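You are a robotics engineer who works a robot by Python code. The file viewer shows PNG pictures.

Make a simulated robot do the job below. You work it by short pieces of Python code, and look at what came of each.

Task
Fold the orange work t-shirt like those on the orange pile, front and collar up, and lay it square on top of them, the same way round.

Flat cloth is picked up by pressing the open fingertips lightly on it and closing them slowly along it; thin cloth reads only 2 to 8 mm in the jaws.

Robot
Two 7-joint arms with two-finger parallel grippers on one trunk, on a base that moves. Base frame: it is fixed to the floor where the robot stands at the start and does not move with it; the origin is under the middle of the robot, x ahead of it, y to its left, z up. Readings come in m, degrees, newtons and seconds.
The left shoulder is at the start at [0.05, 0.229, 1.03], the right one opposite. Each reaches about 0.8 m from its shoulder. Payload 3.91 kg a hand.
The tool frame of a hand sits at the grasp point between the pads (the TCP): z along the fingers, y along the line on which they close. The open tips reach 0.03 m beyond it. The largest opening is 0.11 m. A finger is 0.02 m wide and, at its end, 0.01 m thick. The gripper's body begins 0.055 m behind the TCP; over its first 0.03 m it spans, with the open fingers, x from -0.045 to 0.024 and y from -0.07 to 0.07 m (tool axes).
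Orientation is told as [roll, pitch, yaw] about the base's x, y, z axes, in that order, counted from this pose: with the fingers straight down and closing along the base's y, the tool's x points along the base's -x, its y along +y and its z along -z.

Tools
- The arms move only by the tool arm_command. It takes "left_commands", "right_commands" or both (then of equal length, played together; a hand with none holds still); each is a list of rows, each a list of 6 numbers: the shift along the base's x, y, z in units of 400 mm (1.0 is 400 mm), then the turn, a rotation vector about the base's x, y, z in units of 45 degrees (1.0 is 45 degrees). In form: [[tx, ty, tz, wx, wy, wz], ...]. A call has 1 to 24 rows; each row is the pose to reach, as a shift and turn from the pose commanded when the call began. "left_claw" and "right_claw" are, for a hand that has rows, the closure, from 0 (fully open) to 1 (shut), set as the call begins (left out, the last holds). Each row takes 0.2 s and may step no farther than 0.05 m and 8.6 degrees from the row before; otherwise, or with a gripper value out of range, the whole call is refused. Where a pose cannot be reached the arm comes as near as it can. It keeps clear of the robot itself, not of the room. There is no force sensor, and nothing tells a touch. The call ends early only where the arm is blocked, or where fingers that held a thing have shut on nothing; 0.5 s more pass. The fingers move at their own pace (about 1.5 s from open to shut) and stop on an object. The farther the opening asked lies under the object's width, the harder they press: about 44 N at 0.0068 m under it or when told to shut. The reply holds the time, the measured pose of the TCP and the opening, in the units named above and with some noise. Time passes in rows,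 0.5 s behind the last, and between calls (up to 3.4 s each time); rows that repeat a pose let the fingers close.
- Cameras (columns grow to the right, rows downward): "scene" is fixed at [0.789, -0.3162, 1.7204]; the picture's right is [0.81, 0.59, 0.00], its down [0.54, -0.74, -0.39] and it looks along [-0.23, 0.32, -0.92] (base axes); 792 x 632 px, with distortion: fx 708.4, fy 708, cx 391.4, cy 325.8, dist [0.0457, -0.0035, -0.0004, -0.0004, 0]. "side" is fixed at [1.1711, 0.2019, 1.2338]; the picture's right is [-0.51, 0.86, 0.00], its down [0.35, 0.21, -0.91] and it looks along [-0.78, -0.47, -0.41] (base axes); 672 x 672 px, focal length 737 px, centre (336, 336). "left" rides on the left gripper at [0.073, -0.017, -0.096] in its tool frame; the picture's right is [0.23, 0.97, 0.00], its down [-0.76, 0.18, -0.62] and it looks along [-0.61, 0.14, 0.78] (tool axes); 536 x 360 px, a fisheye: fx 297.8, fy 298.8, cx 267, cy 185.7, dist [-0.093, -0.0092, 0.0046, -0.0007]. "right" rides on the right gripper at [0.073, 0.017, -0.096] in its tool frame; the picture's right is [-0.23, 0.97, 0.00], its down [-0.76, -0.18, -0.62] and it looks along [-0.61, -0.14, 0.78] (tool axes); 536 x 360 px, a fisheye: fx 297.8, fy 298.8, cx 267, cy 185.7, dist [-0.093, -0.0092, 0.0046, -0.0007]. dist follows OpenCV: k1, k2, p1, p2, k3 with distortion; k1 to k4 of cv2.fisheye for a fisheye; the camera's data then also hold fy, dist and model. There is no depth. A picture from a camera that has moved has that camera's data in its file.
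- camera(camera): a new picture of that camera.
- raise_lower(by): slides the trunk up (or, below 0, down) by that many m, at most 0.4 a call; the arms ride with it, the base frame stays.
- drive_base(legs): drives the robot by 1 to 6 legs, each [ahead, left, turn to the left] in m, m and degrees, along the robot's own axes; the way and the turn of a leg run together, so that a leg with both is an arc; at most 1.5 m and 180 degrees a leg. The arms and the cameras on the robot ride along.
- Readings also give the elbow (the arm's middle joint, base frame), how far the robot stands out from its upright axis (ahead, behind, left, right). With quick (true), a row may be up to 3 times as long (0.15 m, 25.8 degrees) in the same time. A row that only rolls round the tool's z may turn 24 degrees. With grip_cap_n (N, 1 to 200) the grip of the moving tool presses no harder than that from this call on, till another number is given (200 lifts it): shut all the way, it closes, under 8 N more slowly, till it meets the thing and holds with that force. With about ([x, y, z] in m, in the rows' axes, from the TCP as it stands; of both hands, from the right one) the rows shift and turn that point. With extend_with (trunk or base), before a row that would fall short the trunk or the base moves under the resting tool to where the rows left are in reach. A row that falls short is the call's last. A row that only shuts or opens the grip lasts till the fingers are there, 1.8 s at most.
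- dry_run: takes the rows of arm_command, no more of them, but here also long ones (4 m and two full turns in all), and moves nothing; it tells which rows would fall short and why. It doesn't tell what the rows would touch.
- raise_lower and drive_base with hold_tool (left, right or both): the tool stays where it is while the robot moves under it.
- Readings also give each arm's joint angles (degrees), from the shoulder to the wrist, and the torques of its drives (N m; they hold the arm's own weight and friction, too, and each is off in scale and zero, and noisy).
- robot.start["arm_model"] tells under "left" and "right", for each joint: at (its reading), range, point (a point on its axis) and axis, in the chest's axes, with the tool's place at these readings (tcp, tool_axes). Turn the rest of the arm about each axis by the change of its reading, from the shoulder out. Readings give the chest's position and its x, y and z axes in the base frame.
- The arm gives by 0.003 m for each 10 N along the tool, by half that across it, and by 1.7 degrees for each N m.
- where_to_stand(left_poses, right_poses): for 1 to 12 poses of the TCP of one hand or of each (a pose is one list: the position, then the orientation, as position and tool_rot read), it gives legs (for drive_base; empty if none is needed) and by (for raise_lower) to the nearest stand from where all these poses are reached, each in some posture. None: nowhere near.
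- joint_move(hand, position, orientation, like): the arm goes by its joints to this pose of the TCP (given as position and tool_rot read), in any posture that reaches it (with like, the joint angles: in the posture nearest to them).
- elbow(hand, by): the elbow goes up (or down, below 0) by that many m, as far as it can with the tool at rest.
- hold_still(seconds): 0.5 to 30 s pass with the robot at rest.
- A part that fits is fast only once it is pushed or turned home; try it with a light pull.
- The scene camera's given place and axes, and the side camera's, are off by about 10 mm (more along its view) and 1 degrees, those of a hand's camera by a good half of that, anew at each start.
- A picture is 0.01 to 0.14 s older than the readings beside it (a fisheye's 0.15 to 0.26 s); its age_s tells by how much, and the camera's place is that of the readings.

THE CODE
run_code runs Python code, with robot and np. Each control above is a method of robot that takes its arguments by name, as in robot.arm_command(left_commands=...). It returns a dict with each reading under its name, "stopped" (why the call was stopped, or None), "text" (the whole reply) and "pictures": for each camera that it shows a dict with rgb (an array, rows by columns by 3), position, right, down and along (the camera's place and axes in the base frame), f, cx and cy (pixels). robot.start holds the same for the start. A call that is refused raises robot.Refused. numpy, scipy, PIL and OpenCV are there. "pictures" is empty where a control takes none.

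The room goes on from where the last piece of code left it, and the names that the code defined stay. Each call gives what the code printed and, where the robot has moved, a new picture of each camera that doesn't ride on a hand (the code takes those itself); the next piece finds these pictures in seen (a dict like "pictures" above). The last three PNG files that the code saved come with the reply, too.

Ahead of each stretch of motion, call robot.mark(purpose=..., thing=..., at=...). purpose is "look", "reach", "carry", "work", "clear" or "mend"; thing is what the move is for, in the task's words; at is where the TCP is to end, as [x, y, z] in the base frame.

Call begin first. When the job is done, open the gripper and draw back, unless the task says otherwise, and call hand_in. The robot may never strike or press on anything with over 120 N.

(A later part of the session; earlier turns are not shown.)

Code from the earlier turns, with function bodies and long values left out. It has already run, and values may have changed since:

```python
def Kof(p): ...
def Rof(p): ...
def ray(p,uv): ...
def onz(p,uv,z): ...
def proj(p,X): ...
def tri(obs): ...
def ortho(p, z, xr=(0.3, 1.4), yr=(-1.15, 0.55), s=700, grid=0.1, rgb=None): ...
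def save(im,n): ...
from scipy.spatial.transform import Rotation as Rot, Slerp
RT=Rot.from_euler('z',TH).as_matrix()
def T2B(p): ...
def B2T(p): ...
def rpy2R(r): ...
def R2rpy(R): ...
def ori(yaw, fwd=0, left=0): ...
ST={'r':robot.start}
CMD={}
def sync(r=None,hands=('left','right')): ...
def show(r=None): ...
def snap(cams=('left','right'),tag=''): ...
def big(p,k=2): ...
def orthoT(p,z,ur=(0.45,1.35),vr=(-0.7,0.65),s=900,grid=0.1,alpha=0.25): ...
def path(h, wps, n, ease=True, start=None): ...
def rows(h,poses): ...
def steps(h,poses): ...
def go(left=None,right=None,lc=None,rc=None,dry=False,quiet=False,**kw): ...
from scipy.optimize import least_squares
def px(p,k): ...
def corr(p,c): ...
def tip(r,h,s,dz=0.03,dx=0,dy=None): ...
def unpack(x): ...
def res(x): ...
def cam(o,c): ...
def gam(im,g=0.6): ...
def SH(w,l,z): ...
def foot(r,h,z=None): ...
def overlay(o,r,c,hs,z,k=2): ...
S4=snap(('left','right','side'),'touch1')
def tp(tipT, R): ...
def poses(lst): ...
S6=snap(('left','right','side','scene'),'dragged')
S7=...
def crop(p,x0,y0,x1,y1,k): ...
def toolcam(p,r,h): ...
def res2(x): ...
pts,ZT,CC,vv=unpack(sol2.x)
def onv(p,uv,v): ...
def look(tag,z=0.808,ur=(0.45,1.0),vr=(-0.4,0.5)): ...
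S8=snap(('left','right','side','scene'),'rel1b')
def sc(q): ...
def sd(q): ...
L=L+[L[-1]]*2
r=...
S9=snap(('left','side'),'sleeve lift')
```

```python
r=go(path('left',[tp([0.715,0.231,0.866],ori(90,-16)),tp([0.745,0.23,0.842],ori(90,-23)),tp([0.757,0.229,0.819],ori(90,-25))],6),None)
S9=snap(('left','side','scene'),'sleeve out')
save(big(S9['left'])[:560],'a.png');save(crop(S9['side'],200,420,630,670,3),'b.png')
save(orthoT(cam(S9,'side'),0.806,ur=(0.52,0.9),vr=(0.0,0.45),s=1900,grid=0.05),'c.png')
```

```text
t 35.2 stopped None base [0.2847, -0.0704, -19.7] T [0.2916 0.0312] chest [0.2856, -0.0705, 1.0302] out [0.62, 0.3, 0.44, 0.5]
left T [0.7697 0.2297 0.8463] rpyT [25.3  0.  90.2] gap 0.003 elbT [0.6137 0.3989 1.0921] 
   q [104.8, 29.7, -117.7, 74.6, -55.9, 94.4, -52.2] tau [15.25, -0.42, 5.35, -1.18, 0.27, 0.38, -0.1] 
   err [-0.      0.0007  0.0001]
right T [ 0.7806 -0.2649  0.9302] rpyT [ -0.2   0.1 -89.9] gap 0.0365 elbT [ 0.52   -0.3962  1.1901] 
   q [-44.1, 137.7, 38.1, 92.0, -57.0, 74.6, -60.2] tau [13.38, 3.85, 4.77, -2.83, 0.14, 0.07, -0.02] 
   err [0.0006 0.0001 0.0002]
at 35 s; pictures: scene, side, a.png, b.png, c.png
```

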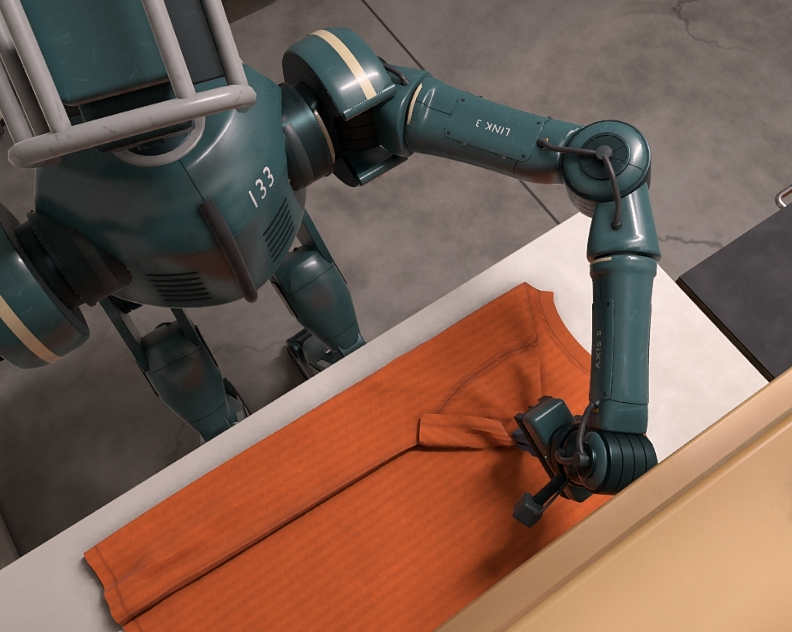

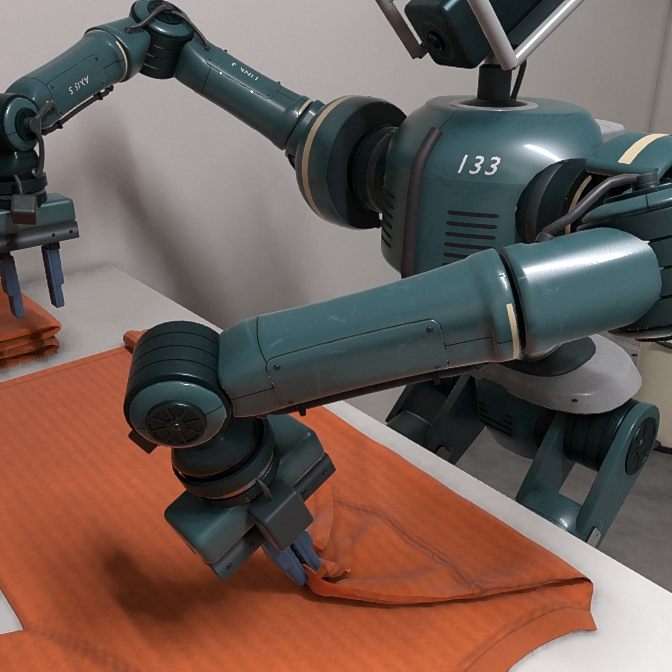

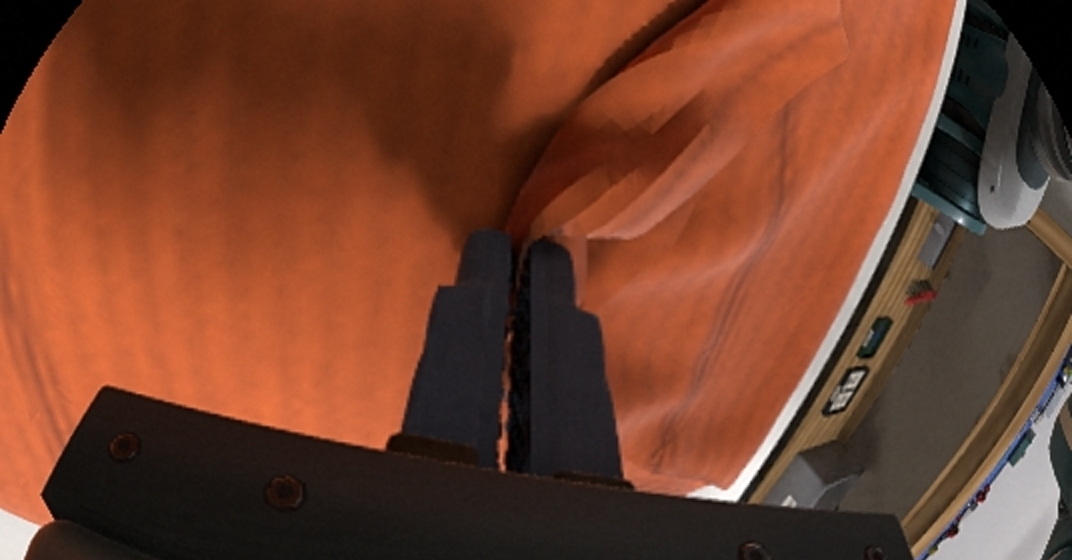

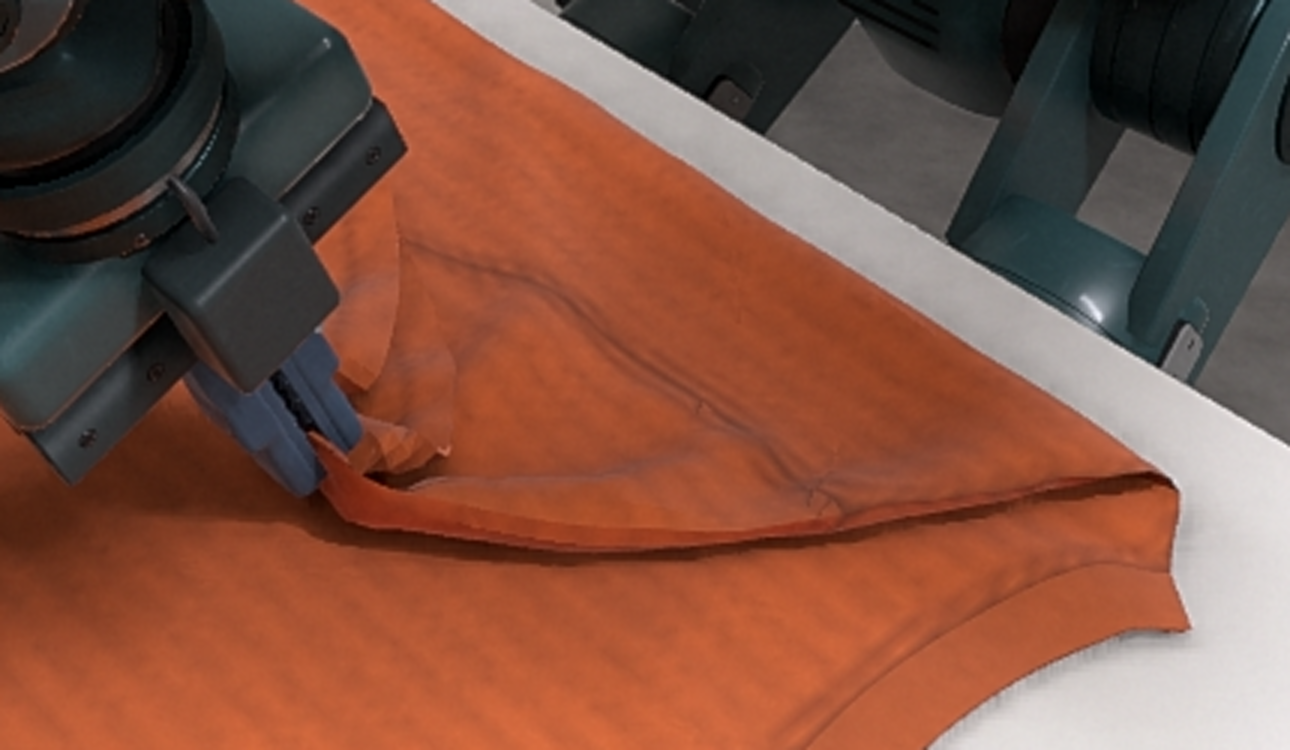

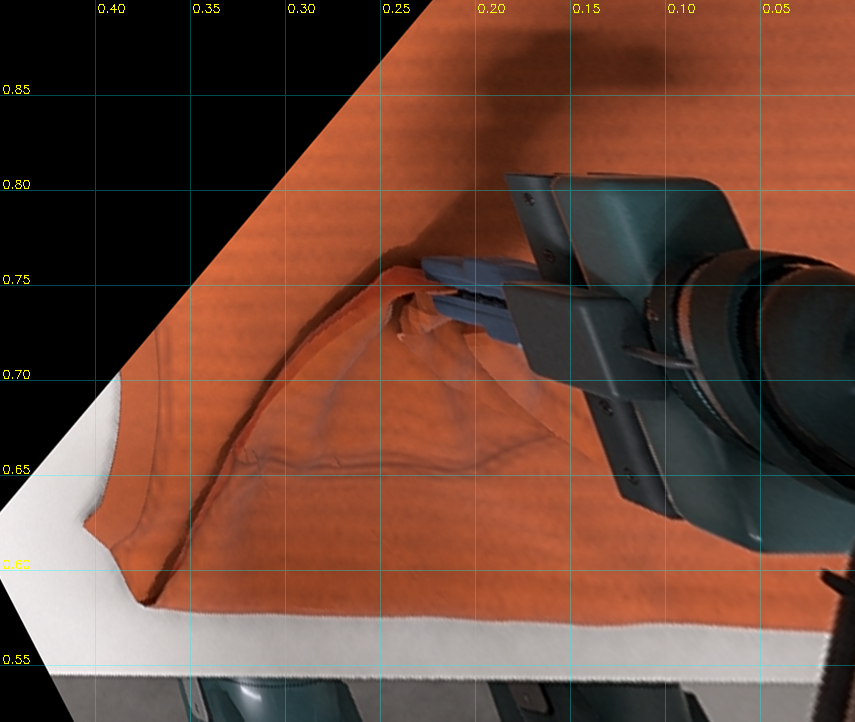

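```python
print('H',B2T(onz(cam(S8,'left'),[px((50,186),2),px((110,5),2),px((262,372),2)],ZT)))
print('K',B2T(onz(cam(S8,'right'),[px((915,171),2),px((905,0),2),px((160,340),2),px((50,50),2)],ZT)))
print('J',B2T(onz(cam(S8,'side'),[(21,631)],ZT)))
# own arm model
AM=robot.start['arm_model']
def fk(h,q):
    m=AM[h]; Rm=np.eye(3); t=np.zeros(3); P_=[]
    for i in range(7):
        p=Rm@np.array(m['point'][i])+t; a=Rm@np.array(m['axis'][i]); a/=np.linalg.norm(a); P_.append(p)
        Ri=Rot.from_rotvec(a*np.radians(q[i]-m['at'][i])).as_matrix(); Rm=Ri@Rm; t=Ri@(t-p)+p
    return Rm@np.array(m['tcp'])+t, Rm@np.array(m['tool_axes']).T, np.array(P_)
def chestT(u,v,hd,z=1.03): return np.array([u,v,z]),Rot.from_euler('z',hd,degrees=True).as_matrix()
def fkT(h,q,ch):
    p,R,P_=fk(h,q); return ch[0]+ch[1]@p, ch[1]@R, ch[0]+P_@ch[1].T
def ik(h,pT,Rb,ch,q0,extra=None,w=0.0003):
    Rt=RT.T@Rb; lo,hi=np.array(AM[h]['range']).T
    def f(q):
        p,R,P_=fkT(h,q,ch); o=[*(p-pT)*100,*Rot.from_matrix(R@Rt.T).as_rotvec()*20,*(q-q0)*w]
        if extra: o+=list(extra(P_,q))
        return np.array(o)
    s=least_squares(f,np.clip(q0,lo+1.01,hi-1.01),bounds=(lo+1,hi-1)); p,R,P_=fkT(h,s.x,ch)
    return s.x,np.linalg.norm(p-pT),P_
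r=ST['r']; ch=chestT(0.2925,0.0315,0.3)
for h in ('left','right'):
    p,R,P_=fkT(h,r[h+'_joint angles'],ch); print(h,p,B2T(r[h+'_position']),P_[3],B2T(r[h+'_elbow']))
ch=chestT(0.365,-0.02,0)
d=np.array([0.55,0.83])
for lean in (0,15,25,35):
    Rb=ori(90-33,lean*d[0],lean*d[1]); p,_=tp([1.035,0.212,0.80],Rb)
    q,e,P_=ik('left',p,Rb,ch,np.array(r['left_joint angles'])); print(lean,q.round(0),round(e,4),P_[3],P_[5])
save(np.hstack([orthoT(cam(S8,'left'),ZT,ur=(0.8,1.15),vr=(0.05,0.45),s=1600,grid=0.05),orthoT(cam(S8,'right'),ZT,ur=(0.7,1.05),vr=(-0.5,-0.15),s=1600,grid=0.05)]),'a.png')
```

```text
H [[1.0682 0.2393 0.8004]
 [1.0135 0.127  0.8004]
 [0.9008 0.3514 0.8004]]
K [[ 0.9526 -0.2914  0.8004]
 [ 0.9558 -0.205   0.8004]
 [ 0.5598 -0.2982  0.8004]
 [ 0.5569 -0.1032  0.8004]]
J [[0.9502 0.1256 0.8004]]
left [0.7689 0.2316 0.8464] [0.7697 0.2297 0.8463] [0.6118 0.4004 1.092 ] [0.6137 0.3989 1.0921]
right [ 0.7816 -0.2634  0.9298] [ 0.7806 -0.2649  0.9302] [ 0.5214 -0.3959  1.1897] [ 0.52   -0.3962  1.1901]
0 [  91.    3. -122.    8.  -58.   86. -120.] 0.0046 [0.7256 0.2105 1.0249] [1.0262 0.212  1.02  ]
15 [  98.   11. -124.   37.  -74.   75.  -99.] 0.0 [0.7207 0.2525 1.0639] [1.0037 0.1648 1.0126]
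25 [ 101.   11. -128.   47.  -82.   72.  -88.] 0.0 [0.7188 0.2533 1.0776] [0.9839 0.1348 0.9996]
35 [ 103.    9. -133.   54.  -90.   71.  -77.] 0.0 [0.7188 0.2435 1.085 ] [0.9656 0.1072 0.9806]
Traceback (most recent call last):
  File "code25", line 32, in <module>
    save(np.hstack([orthoT(cam(S8,'left'),ZT,ur=(0.8,1.15),vr=(0.05,0.45),s=1600,grid=0.05),orthoT(cam(S8,'right'),ZT,ur=(0.7,1.05),vr=(-0.5,-0.15),s=1600,grid=0.05)]),'a.png')
         ~~~~~~~~~^^^^^^^^^^^^^^^^^^^^^^^^^^^^^^^^^^^^^^^^^^^^^^^^^^^^^^^^^^^^^^^^^^^^^^^^^^^^^^^^^^^^^^^^^^^^^^^^^^^^^^^^^^^^^^^^^^^^^^^^^^^^^^^^^^^^^^^^^^^^^^^^^^^^^
ValueError: all the input array dimensions except for the concatenation axis must match exactly, but along dimension 0, the array at index 0 has size 559 and the array at index 1 has size 560
at 35 s; pictures: none, as the robot has not moved
```

```python
X,e=tri([(cam(S6,'left'),px((775,91),2)),(cam(S4,'left'),px((1028,412),2)),(cam(S7,'left'),px((1021,240),2)),(cam(S7,'side'),(574.5,400.5))]);print('screw',B2T(X),e)
zp=X[2]-0.01
print(B2T(onz(cam(S6,'left'),[px(q,2) for q in [(755,0),(750,60),(760,125),(800,152),(860,148),(905,100)]],zp))-[0.2916,0.0312,0])
print(B2T(onz(cam(S7,'side'),[(440,342),(452,365),(480,378),(510,392),(545,407),(585,413),(625,402)],zp))-[0.2916,0.0312,0])
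ch=chestT(0.36,-0.03,-12); r=ST['r']
for h,pt,Rb in [('left',[1.034,0.221,0.80],ori(65)),('right',[0.924,-0.266,0.80],ori(-90)),('left',[0.80,-0.27,0.80],ori(0)),('right',[0.60,-0.27,0.80],ori(-180))]:
    p,_=tp(pt,Rb);q,e,P_=ik(h,p,Rb,ch,np.array(r[h+'_joint angles'])); print(h,q.round(0),round(e,4),P_[3],P_[5])
```

```text
screw [0.2565 0.1531 0.7603] [0.0017, 0.0017, 0.0028, 0.0009]
[[-0.009   0.0773  0.7503]
 [-0.0213  0.111   0.7503]
 [-0.0541  0.1467  0.7503]
 [-0.1204  0.1596  0.7503]
 [-0.2377  0.1449  0.7503]
 [-0.3217  0.0788  0.7503]]
[[-0.0524 -0.13    0.7503]
 [-0.006  -0.0638  0.7503]
 [-0.0051 -0.0106  0.7503]
 [-0.004   0.0424  0.7503]
 [-0.0058  0.0976  0.7503]
 [-0.032   0.1401  0.7503]
 [-0.0976  0.158   0.7503]]
left [ 100.   36. -119.   45.  -67.   80.  -98.] 0.0 [0.7455 0.2919 1.066 ] [1.034  0.2211 1.02  ]
right [-65. 146.  54.  90. -70.  53. -56.] 0.075 [ 0.5688 -0.472   1.1318] [ 0.8152 -0.3291  1.0359]
left [  99.  -18. -109.   50.  -69.   79. -103.] 0.0 [0.7135 0.0136 1.0698] [ 0.8  -0.27  1.02]
right [-38. 146.  30. 142. -76.  45.  67.] 0.0 [ 0.4973 -0.462   1.2274] [ 0.5999 -0.2701  1.02  ]
at 35 s; pictures: none, as the robot has not moved
```

```python
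r=ST['r']; ch=chestT(0.2925,0.0315,0.3); qR=np.array(r['right_joint angles'])
def sweep(q0,q1,ch,h='right'):
    A=[];E=[];W=[]
    for s in np.linspace(0,1,41):
        p,R,P_=fkT(h,q0+(q1-q0)*s,ch); A.append(p+0.03*R[:,2]);E.append(P_[3]);W.append(P_[5])
    A,E,W=map(np.array,(A,E,W))
    return 'tip',A.min(0).round(2),A.max(0).round(2),'elb',E.min(0).round(2),E.max(0).round(2),'wr',W.min(0).round(2),W.max(0).round(2)
for pt in [(0.78,-0.265,0.93),(0.70,-0.265,0.95),(0.60,-0.30,0.95),(0.85,-0.2,0.90)]:
    for q0 in ([115,40,-120,90,-60,80,-60],):
        q1,e,P_=ik('right',np.array(pt),ori(-90),ch,np.array(q0,float),w=0.01); print(pt,q1.round(0),round(e,4),P_[3]); print('   ',*sweep(qR,q1,ch))
print(robot.dry_run(right_commands=rows('right',[(T2B([0.90,-0.25,0.84]),ori(-90))]))['text'])
```

```text
(0.78, -0.265, 0.93) [ 125.   50. -123.   93.  -68.   84.  -55.] 0.0 [ 0.5251 -0.4227  1.143 ]
    tip [ 0.67 -0.48  0.81] [ 0.78 -0.25  0.94] elb [ 0.34 -0.51  1.01] [ 0.53 -0.4   1.2 ] wr [ 0.64 -0.54  1.  ] [ 0.78 -0.26  1.16]
(0.7, -0.265, 0.95) [ 132.   62. -121.  111.  -70.   90.  -46.] 0.0001 [ 0.4724 -0.4612  1.1315]
    tip [ 0.65 -0.46  0.86] [ 0.78 -0.26  0.95] elb [ 0.32 -0.51  1.03] [ 0.52 -0.4   1.21] wr [ 0.62 -0.5   1.06] [ 0.78 -0.26  1.17]
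(0.6, -0.3, 0.95) [ 132.   83. -110.  129.  -72.  104.  -42.] 0.0002 [ 0.3918 -0.5024  1.0628]
    tip [ 0.6  -0.45  0.89] [ 0.78 -0.26  0.97] elb [ 0.29 -0.51  1.03] [ 0.52 -0.4   1.22] wr [ 0.59 -0.47  1.11] [ 0.78 -0.26  1.19]
(0.85, -0.2, 0.9) [ 115.   33. -122.   75.  -65.   80.  -56.] 0.0001 [ 0.5931 -0.3497  1.1353]
    tip [ 0.69 -0.5   0.76] [ 0.85 -0.19  0.93] elb [ 0.35 -0.51  0.97] [ 0.59 -0.35  1.19] wr [ 0.65 -0.56  0.94] [ 0.85 -0.2   1.15]
right hand would fall short: row 1 (row 1: joint 1, 2 at its end (1 is at the shoulder); short by 0.04 m and 0.0 degrees; another posture of the arm reaches the last pose; with extend_with the robot looks for a place from which the rows are in reach)
at 35 s; pictures: scene, side
```

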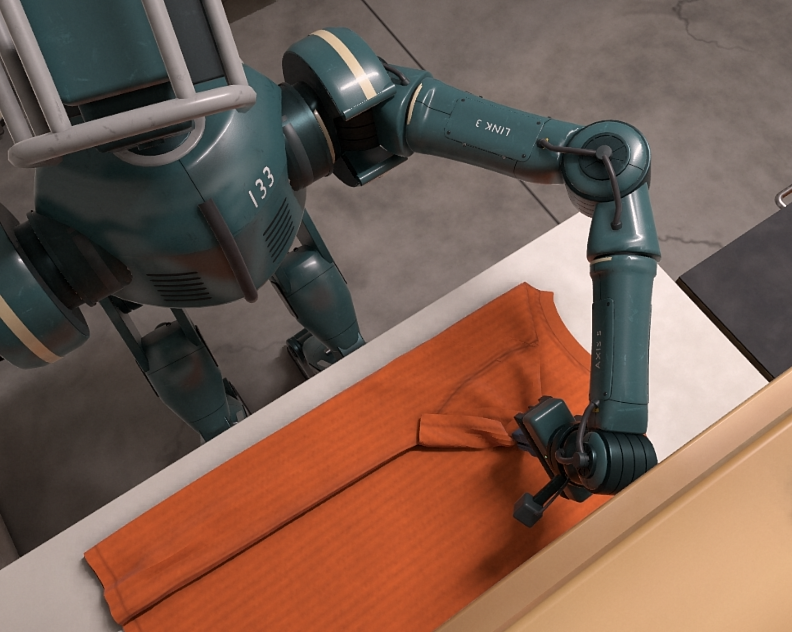

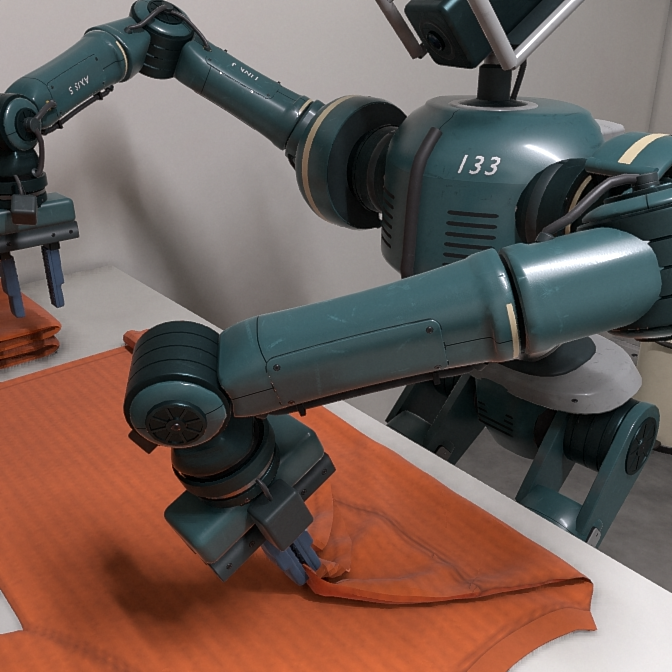

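```python
robot.mark(purpose='clear',thing='orange work t-shirt (near sleeve)',at=T2B([0.87,0.24,0.93]).tolist())
L=[CMD['left']]*3+path('left',[tp([0.785,0.218,0.816],ori(85,-15)),tp([0.82,0.205,0.825],ori(78,-5)),((0.87,0.24,0.93),ori(68,0))],10)
R=path('right',[((0.67,-0.25,1.0),ori(-90))],13)
t=go(L,R,dry=True)
if 'every row' in t:
    r=go(L,R,lc=1-0.036/0.11)
    S10=look('rel sleeve')
    qR=np.array(r['right_joint angles'])
    for pt in [(0.68,-0.22,0.99),(0.72,-0.22,0.99)]:
        q1,e,P_=ik('right',np.array(pt),ori(-90),ch,np.array([115,40,-120,90,-60,80,-60.]),w=0.01); print(pt,q1.round(0),round(e,4),P_[3]); print('   ',*sweep(qR,q1,ch))
```

```text
left max step (np.float64(0.025533877365745344), np.float64(5.064462079918383))
right max step (np.float64(0.012957708873656992), np.float64(8.143998974718929e-16))
every row is in reach
t 38.4 stopped None base [0.2847, -0.0704, -19.7] T [0.2916 0.0312] chest [0.2856, -0.0705, 1.0309] out [0.64, 0.3, 0.43, 0.54]
left T [0.8699 0.2405 0.9304] rpyT [ 0.   0.  68.2] gap 0.036 elbT [0.6085 0.3895 1.1259] 
   q [111.1, 27.8, -112.1, 65.2, -68.2, 87.5, -78.6] tau [16.07, -0.94, 5.14, -1.24, 0.0, -0.13, 0.01] 
   err [-0.0001  0.0005  0.0004]
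right T [ 0.6705 -0.2504  1.0004] rpyT [ -0.1   0.  -89.8] gap 0.0365 elbT [ 0.4332 -0.433   1.212 ] 
   q [-21.9, 128.3, 36.2, 113.4, -54.3, 83.8, -49.5] tau [9.66, 5.49, 4.38, -2.81, 0.17, 0.11, 0.02] 
   err [ 0.0005 -0.0004  0.0004]
(0.68, -0.22, 0.99) [ 137.   56. -118.  113.  -63.   92.  -38.] 0.0001 [ 0.4804 -0.4439  1.1604]
    tip [ 0.64 -0.35  0.92] [ 0.68 -0.2   0.98] elb [ 0.33 -0.51  1.03] [ 0.48 -0.43  1.21] wr [ 0.61 -0.42  1.11] [ 0.69 -0.22  1.2 ]
(0.72, -0.22, 0.99) [ 134.   51. -119.  104.  -63.   91.  -43.] 0.0001 [ 0.5016 -0.4262  1.1683]
    tip [ 0.65 -0.36  0.91] [ 0.72 -0.2   0.98] elb [ 0.33 -0.51  1.02] [ 0.51 -0.43  1.21] wr [ 0.62 -0.44  1.1 ] [ 0.72 -0.22  1.2 ]
at 38 s; pictures: scene, side, a.png, b.png
```

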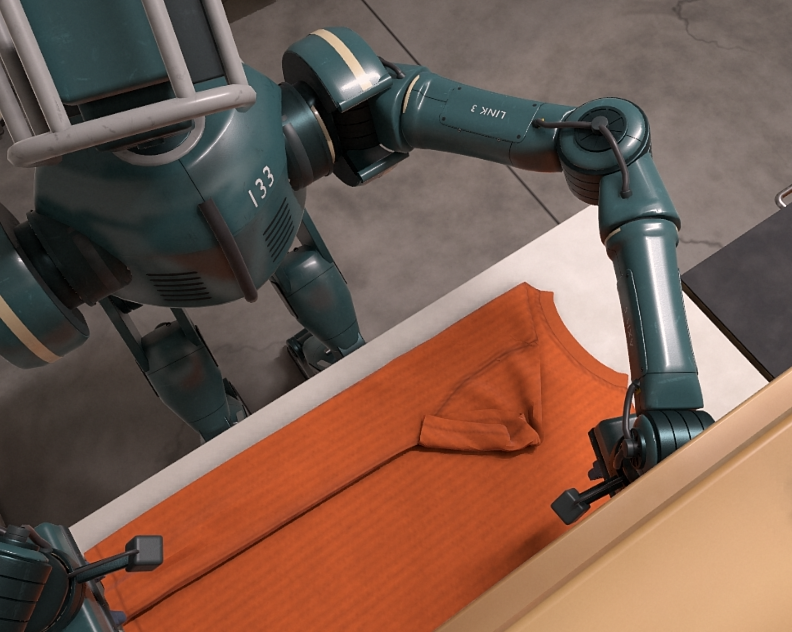

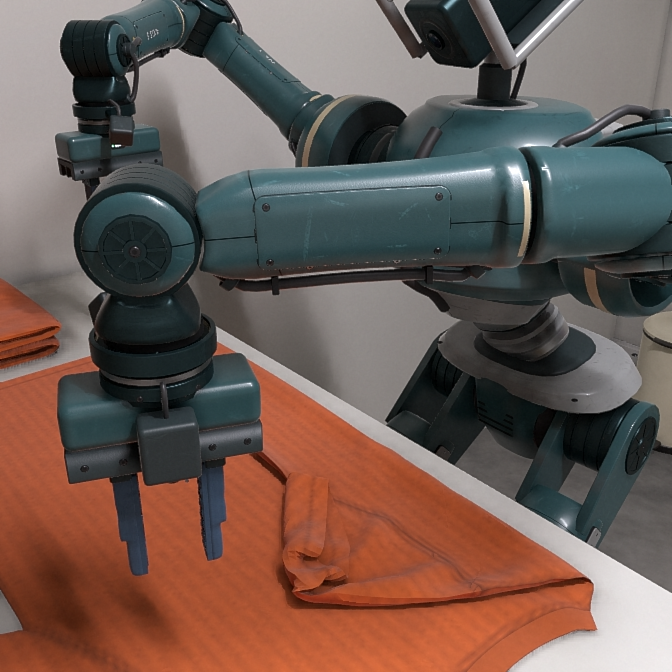

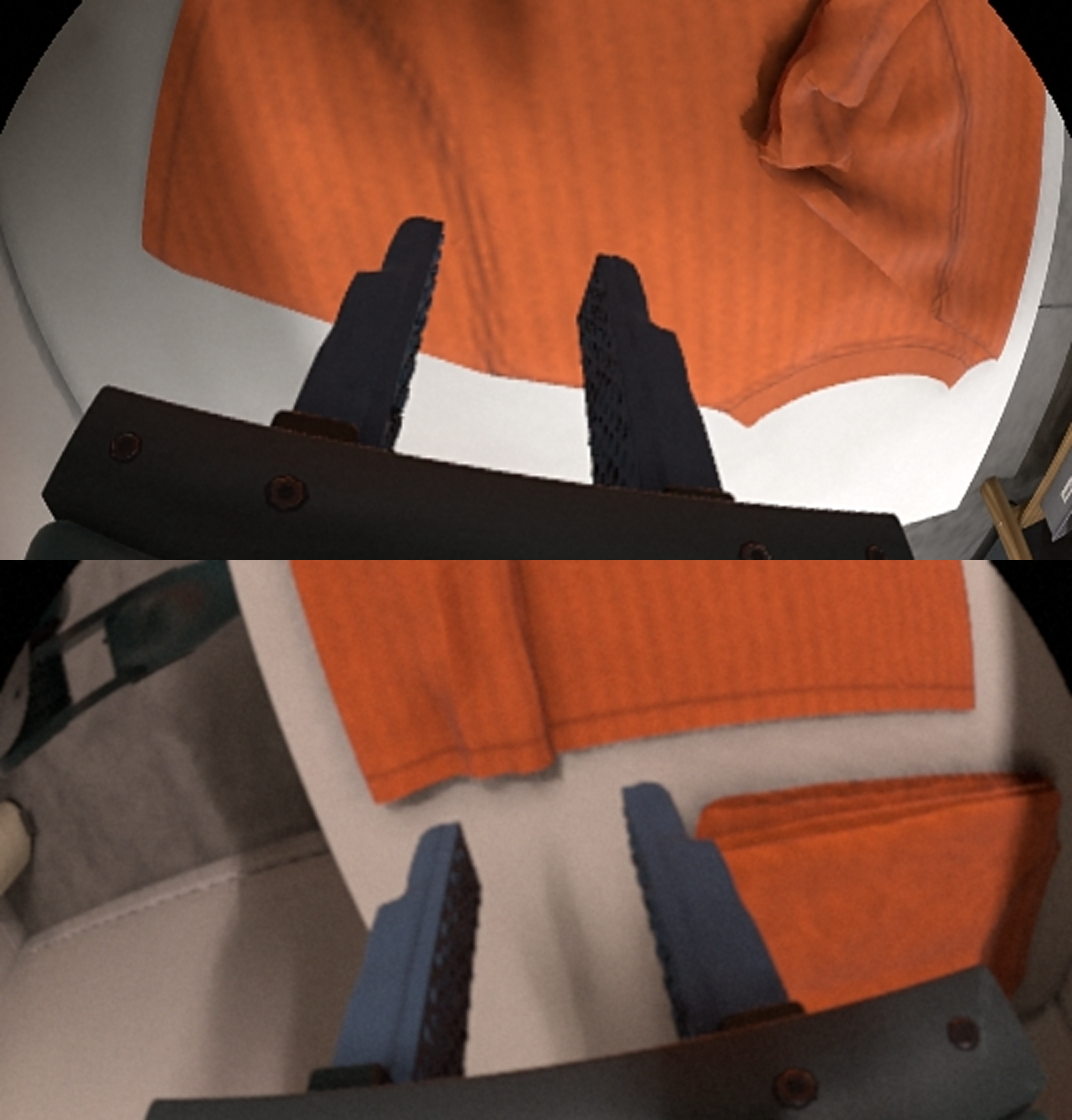

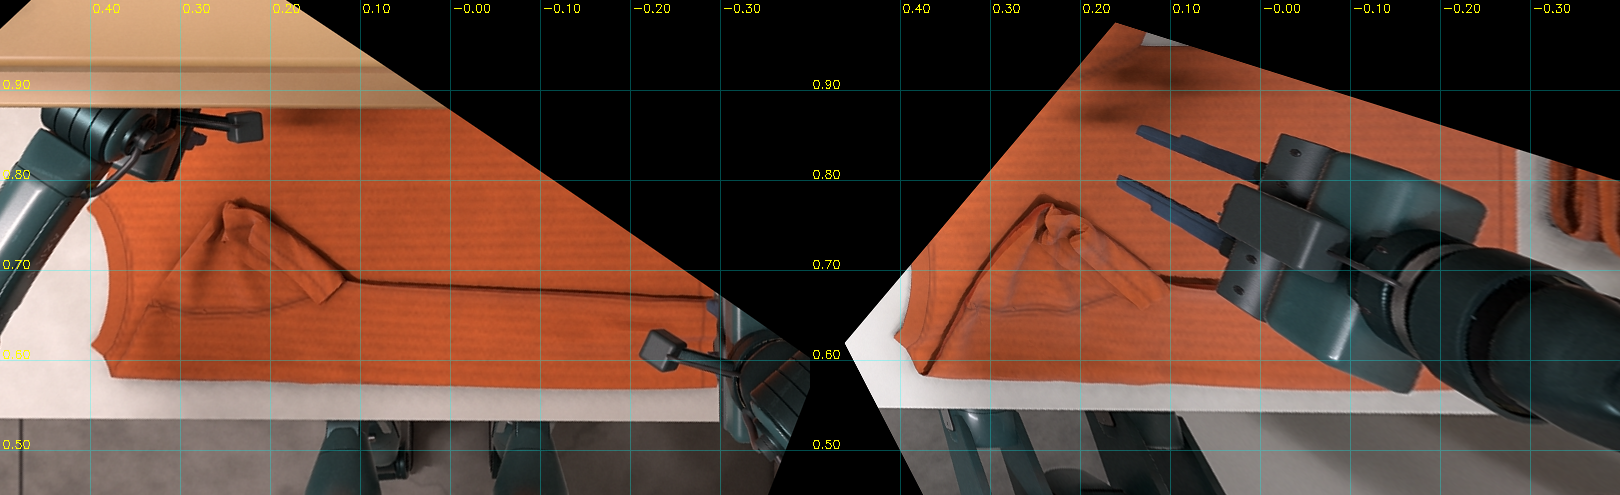

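```python
save(np.hstack([crop(S10['side'],260,460,380,620,5),crop(S10['scene'],410,350,570,510,5)]),'a.png')
save(np.hstack([orthoT(cam(S10,c),0.81,ur=(0.63,0.83),vr=(0.09,0.31),s=2500,grid=0.02) for c in ('scene','side','left')]),'b.png')
```

```text
at 38 s; pictures: a.png, b.png
```

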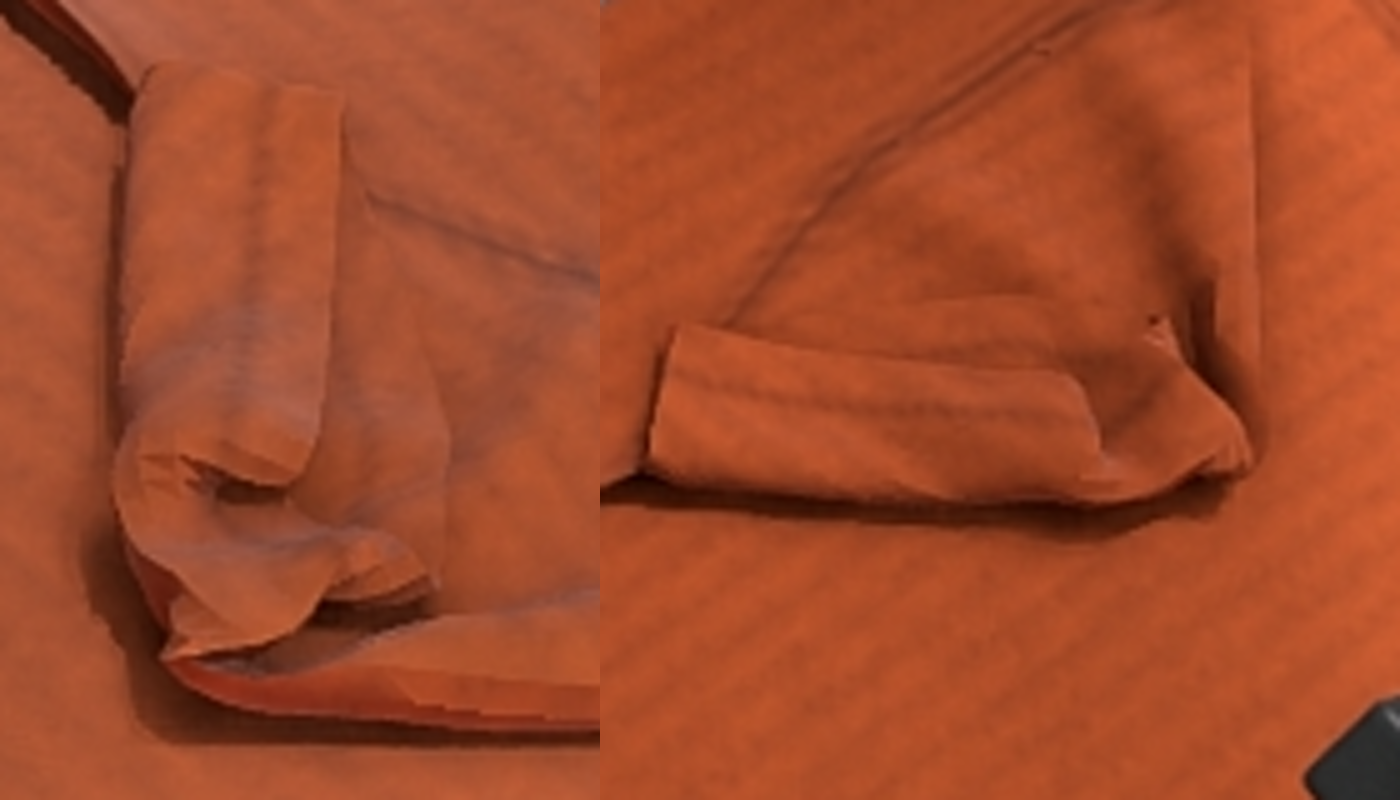

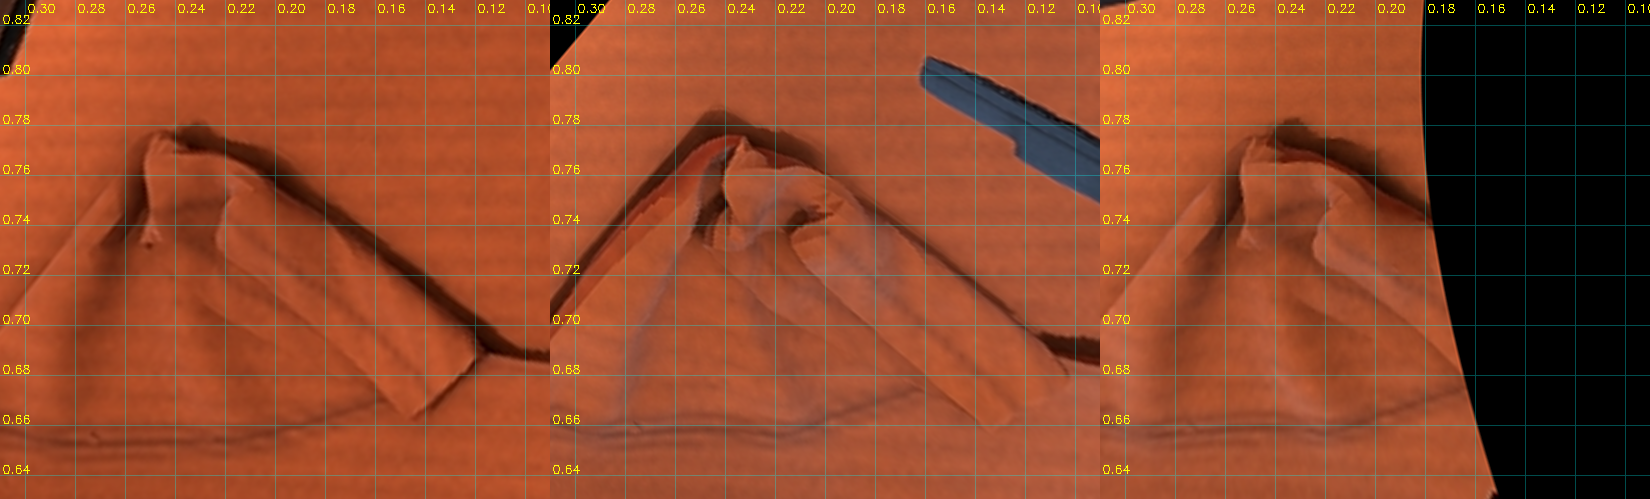

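```python
pt=np.array([0.72,-0.22,0.975])
q1,e,P_=ik('right',pt,ori(-90),ch,np.array([115,40,-120,90,-60,80,-60.]),w=0.01); print(q1.round(0),*sweep(qR,q1,ch))
robot.mark(purpose='reach',thing='orange work t-shirt (far hem corner)',at=T2B(pt).tolist())
r=robot.joint_move(hand='right',position=T2B(pt).tolist(),orientation=R2rpy(ori(-90)).tolist(),like=q1.tolist()); ST['r']=r
CMD['right']=(T2B(pt),ori(-90)); show(); print(r['text'])
```

```text
[ 133.   51. -120.  106.  -64.   89.  -43.] tip [ 0.65 -0.36  0.91] [ 0.72 -0.2   0.98] elb [ 0.33 -0.51  1.02] [ 0.51 -0.43  1.21] wr [ 0.62 -0.44  1.09] [ 0.72 -0.22  1.2 ]
t 44.0 stopped None base [0.2847, -0.0704, -19.7] T [0.2916 0.0312] chest [0.2857, -0.0704, 1.0306] out [0.64, 0.3, 0.43, 0.54]
left T [0.8698 0.2405 0.9301] rpyT [-0.  -0.1 68.2] gap 0.036 elbT [0.6079 0.3884 1.1281] 
   q [111.7, 27.6, -113.3, 65.2, -67.3, 87.0, -78.8] tau [15.28, -0.64, 5.15, -1.57, 0.05, -0.08, -0.02] 
   err [-0.0002  0.0005  0.0001]
right T [ 0.7203 -0.2201  0.9752] rpyT [  0.    0.1 -90.1] gap 0.0365 elbT [ 0.5062 -0.4318  1.153 ] 
   q [129.3, 52.3, -115.5, 105.4, -66.0, 90.7, -41.9] tau [11.29, -4.05, 5.63, -2.1, 0.19, 0.05, 0.04] 
   err [ 0.0003 -0.0001  0.0002]
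time_s: 44.0
left_position: [0.8996, -0.0715, 0.9301]
left_tool_rot: [0.0, -0.1, 48.2]
left_finger_gap: 0.036
left_joint angles: [111.7, 27.6, -113.3, 65.2, -67.3, 87.0, -78.8]
left_joint torques: [15.28, -0.64, 5.15, -1.57, 0.05, -0.08, -0.02]
left_elbow: [0.7041, 0.1571, 1.1281]
right_position: [0.6016, -0.4532, 0.9752]
right_tool_rot: [0.0, 0.1, -110.1]
right_finger_gap: 0.0365
right_joint angles: [129.3, 52.3, -115.5, 105.4, -66.0, 90.7, -41.9]
right_joint torques: [11.29, -4.05, 5.63, -2.1, 0.19, 0.05, 0.04]
right_elbow: [0.328, -0.5789, 1.153]
trunk travel left (down, up): [-0.25, 0.253]
robot x, y, heading: [0.2847, -0.0704, -19.7]
stands out: [0.64, 0.3, 0.43, 0.54]
chest position: [0.2857, -0.0704, 1.0306]
chest axes: [[0.9402, -0.3407, 0.0], [0.3407, 0.9402, 0.0], [0.0, 0.0, 1.0]]
at 44 s; pictures: scene, side
```

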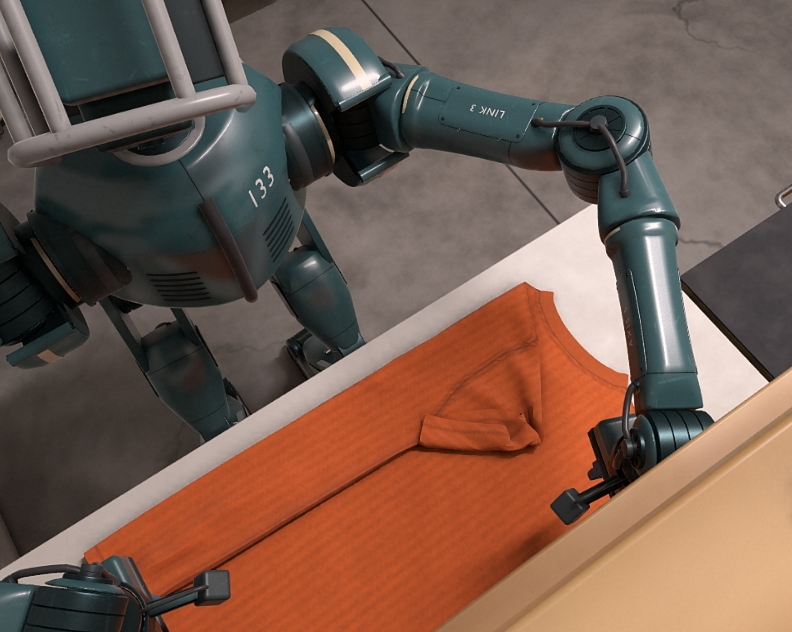

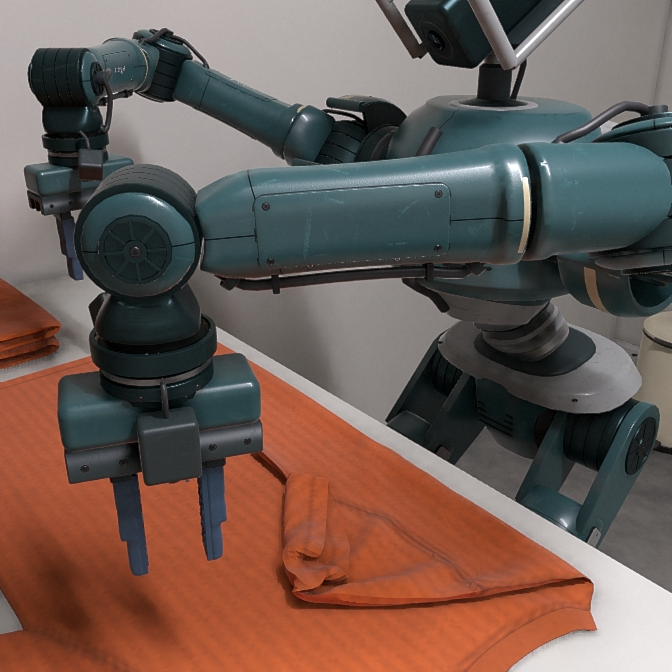

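```python
H_=B2T(onz(cam(S10,'left'),[px((142,247),2),px((185,0),2),px((490,374),2)],ZT));print('H',H_)
K_=B2T(onz(cam(S10,'right'),[px((974,148),2),px((962,0),2)],ZT));print('K',K_)
cdir=(H_[1]-H_[0])[:2];cdir/=np.linalg.norm(cdir);nI=np.array([cdir[1],-cdir[0]]);print(cdir,nI)
gl=H_[0][:2]+0.028*cdir+0.022*nI; gr=np.array([K_[0][0]-0.024,K_[0][1]+0.024]);print(gl,gr)
robot.mark(purpose='reach',thing='orange work t-shirt (far sleeve tip and far hem corner)',at=T2B([*gr,0.86]).tolist())
r=robot.drive_base(legs=[[0.081,-0.024,-10.3]]);ST['r']=r;sync();show()
YL=62
L=path('left',[tp([gl[0]-0.01,gl[1]-0.02,0.87],ori(YL)),tp([*gl,0.83],ori(YL))],10)
R=path('right',[tp([gr[0]-0.03,gr[1]-0.005,0.88],ori(-92)),tp([*gr,0.835],ori(-90))],10)
t=go(L,R,dry=True)
if 'every row' in t:
    r=go(L,R,lc=1-0.030/0.11,rc=1-0.030/0.11)
    S11=snap(('left','right'),'far pre')
    save(np.vstack([overlay(S11,r,'left',['left'],0.801)[:520],overlay(S11,r,'right',['right'],0.801)[:520]]),'a.png')
```

```text
H [[1.0718 0.2398 0.8004]
 [1.0003 0.126  0.8004]
 [0.9038 0.3506 0.8004]]
K [[ 0.9518 -0.2899  0.8004]
 [ 0.9536 -0.1821  0.8004]]
[-0.5318 -0.8469] [-0.8469  0.5318]
[1.0382 0.2278] [ 0.9278 -0.2659]
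t 45.4 stopped None base [0.35, -0.1273, -30.2] T [0.3724 0.0001] chest [0.3474, -0.1256, 1.0304] out [0.64, 0.3, 0.43, 0.54]
left T [0.9747 0.1041 0.9299] rpyT [ 0.  -0.1 58. ] gap 0.036 elbT [0.7437 0.2961 1.1281] 
   q [111.7, 27.6, -113.3, 65.2, -67.3, 87.0, -78.8] tau [15.8, -0.84, 5.34, -1.64, 0.02, -0.12, -0.02] 
   err [0. 0. 0.]
right T [ 0.7459 -0.3226  0.9747] rpyT [   0.     0.2 -100.4] gap 0.0365 elbT [ 0.4975 -0.4926  1.153 ] 
   q [129.3, 52.3, -115.4, 105.4, -66.0, 90.6, -41.8] tau [12.12, -3.95, 5.42, -2.08, 0.12, 0.06, -0.01] 
   err [0. 0. 0.]
left max step (np.float64(0.020778789563182958), np.float64(0.7028545376313123))
right max step (np.float64(0.028657212694047078), np.float64(1.4049034138836387))
every row is in reach
t 47.8 stopped None base [0.3503, -0.1275, -30.2] T [ 0.3728 -0.    ] chest [0.3478, -0.1255, 1.0299] out [0.68, 0.3, 0.44, 0.39]
left T [1.0387 0.2279 0.8603] rpyT [-0.1  0.2 61.8] gap 0.03 elbT [0.7516 0.314  1.0729] 
   q [100.8, 31.5, -113.7, 44.3, -70.4, 84.3, -98.2] tau [15.88, -1.46, 4.03, -1.52, 0.01, -0.14, 0.02] 
   err [0.0005 0.0001 0.0003]
right T [ 0.9273 -0.2659  0.8653] rpyT [  0.    0.2 -90. ] gap 0.0305 elbT [ 0.6486 -0.3727  1.0939] 
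   q [104.0, 20.0, -113.8, 59.0, -68.6, 81.1, -65.7] tau [18.88, 0.24, 4.47, -1.55, 0.09, -0.03, 0.05] 
   err [-0.0006  0.      0.0003]
at 48 s; pictures: scene, side, a.png
```

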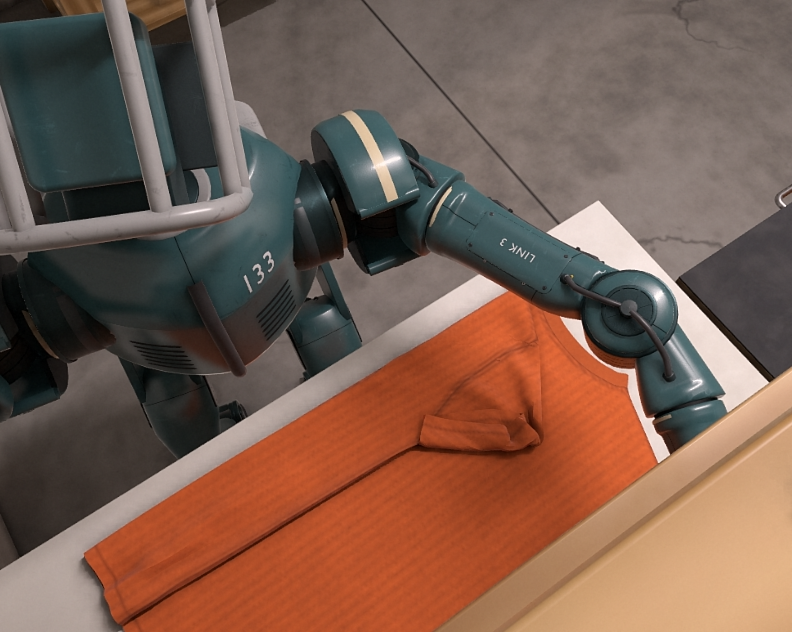

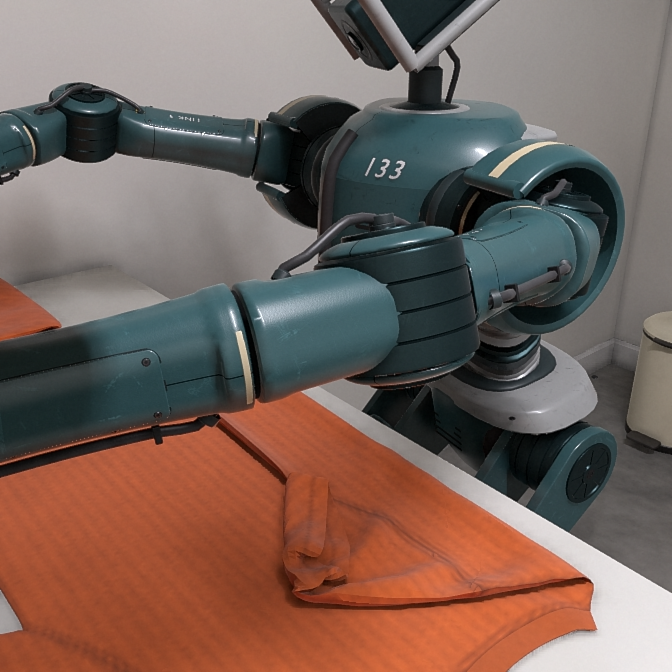

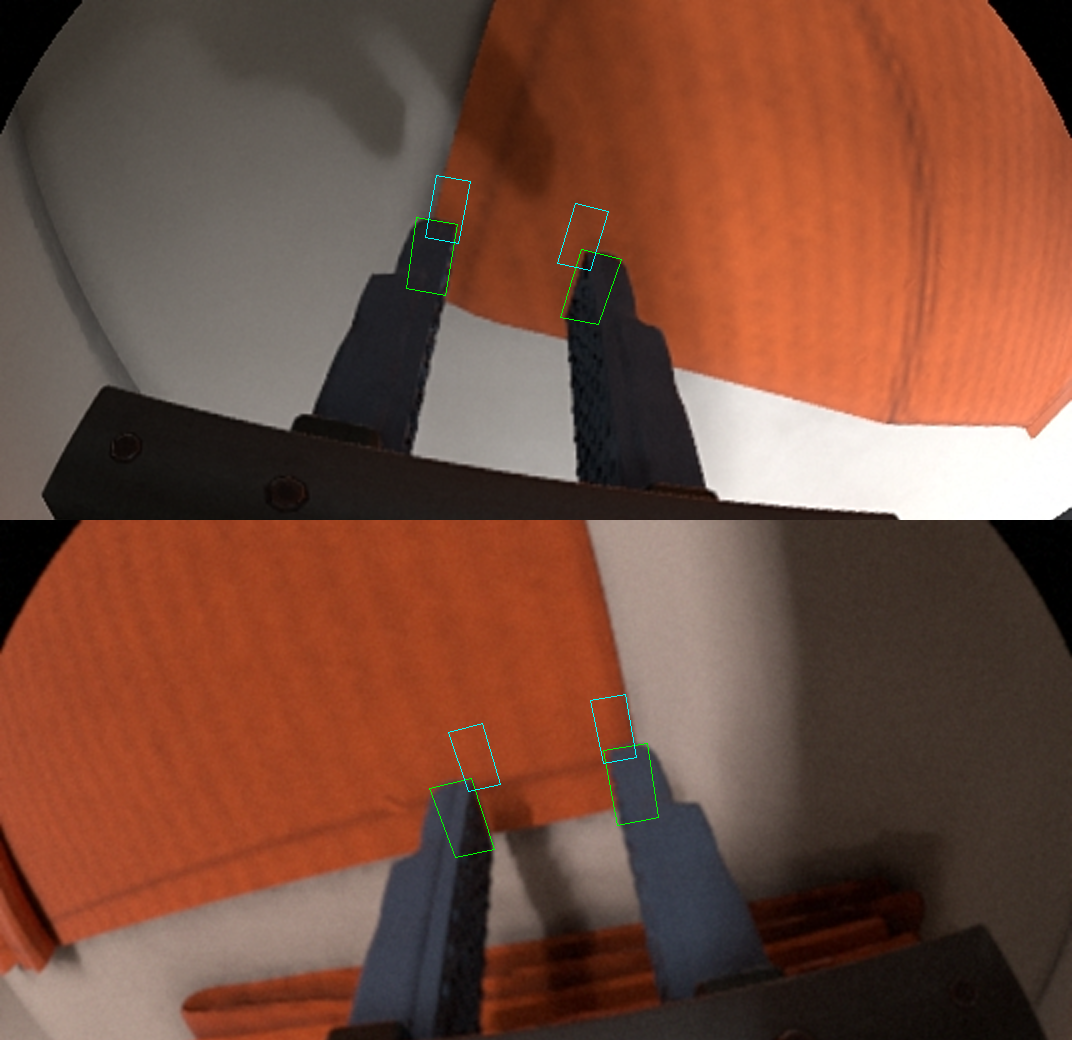

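```python
def press(hs,want=0.0024,lo=0.0012,hi=0.0042,tries=3):
    # after a descent: even out the press from the arm's give
    for k in range(tries):
        r=ST['r']; mv={}
        for h in hs:
            e=r[h+'_position'][2]-CMD[h][0][2]
            print(h,'give',round(e,4),'z',r[h+'_position'][2])
            if e<lo: mv[h]=-(want-e) if e>0.0006 else -0.0035
            elif e>hi: mv[h]=e-want
        if not mv: return True
        go(**{h:[(CMD[h][0]+[0,0,d],CMD[h][1])] for h,d in mv.items()},quiet=True)
    return False
gl2=gl-0.001*nI; gr2=gr+[0.003,0]
robot.mark(purpose='reach',thing='orange work t-shirt (pinch far sleeve tip and far hem corner)',at=T2B([*gr2,0.832]).tolist())
r=go(path('left',[tp([*gl2,0.7975],ori(YL))],4),path('right',[tp([*gr2,0.800],ori(-90))],4))
if press(['left','right']):
    r=go([CMD['left']],[CMD['right']],lc=1,rc=1)
S12=snap(('left','right'),'far pinch')
save(np.vstack([big(S12['left'])[:520],big(S12['right'])[:520]]),'a.png')
```

```text
t 49.2 stopped None base [0.3503, -0.1275, -30.2] T [ 0.3728 -0.    ] chest [0.3469, -0.1249, 1.0298] out [0.68, 0.3, 0.44, 0.39]
left T [1.039  0.2271 0.8284] rpyT [-0.1  0.2 61.8] gap 0.03 elbT [0.7539 0.3118 1.058 ] 
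   q [97.5, 31.2, -113.7, 44.0, -70.9, 81.1, -98.1] tau [16.06, -1.15, 3.96, -0.97, 0.08, -0.05, -0.01] 
   err [-0.0001 -0.0002  0.0009]
right T [ 0.9305 -0.2663  0.8358] rpyT [  0.    0.2 -90.1] gap 0.0305 elbT [ 0.654  -0.3696  1.0769] 
   q [100.8, 19.3, -114.2, 57.5, -69.9, 78.6, -66.0] tau [12.06, -1.4, 2.27, -1.1, 0.06, -0.25, -0.02] 
   err [-0.0003 -0.0004  0.0058]
left give 0.0009 z 0.8284
right give 0.0058 z 0.8358
left give 0.002 z 0.828
right give 0.0027 z 0.8361
t 55.0 stopped None base [0.3504, -0.1275, -30.2] T [0.3729 0.    ] chest [0.3471, -0.1252, 1.0297] out [0.68, 0.3, 0.44, 0.39]
left T [1.039  0.2264 0.8281] rpyT [-0.3  0.1 62.1] gap 0.0035 elbT [0.7538 0.3125 1.058 ] 
   q [97.6, 31.4, -113.7, 44.5, -71.1, 80.9, -97.5] tau [14.72, -1.07, 3.61, -1.0, 0.1, -0.07, -0.06] 
   err [-0.0001 -0.0009  0.0021]
right T [ 0.9303 -0.2663  0.8363] rpyT [  0.2   0.1 -90.2] gap 0.0035 elbT [ 0.6529 -0.3699  1.078 ] 
   q [100.9, 19.5, -114.1, 58.0, -70.0, 78.5, -65.7] tau [15.45, -0.09, 3.23, -1.22, 0.02, -0.1, 0.02] 
   err [-0.0005 -0.0004  0.0029]
at 55 s; pictures: scene, side, a.png
```

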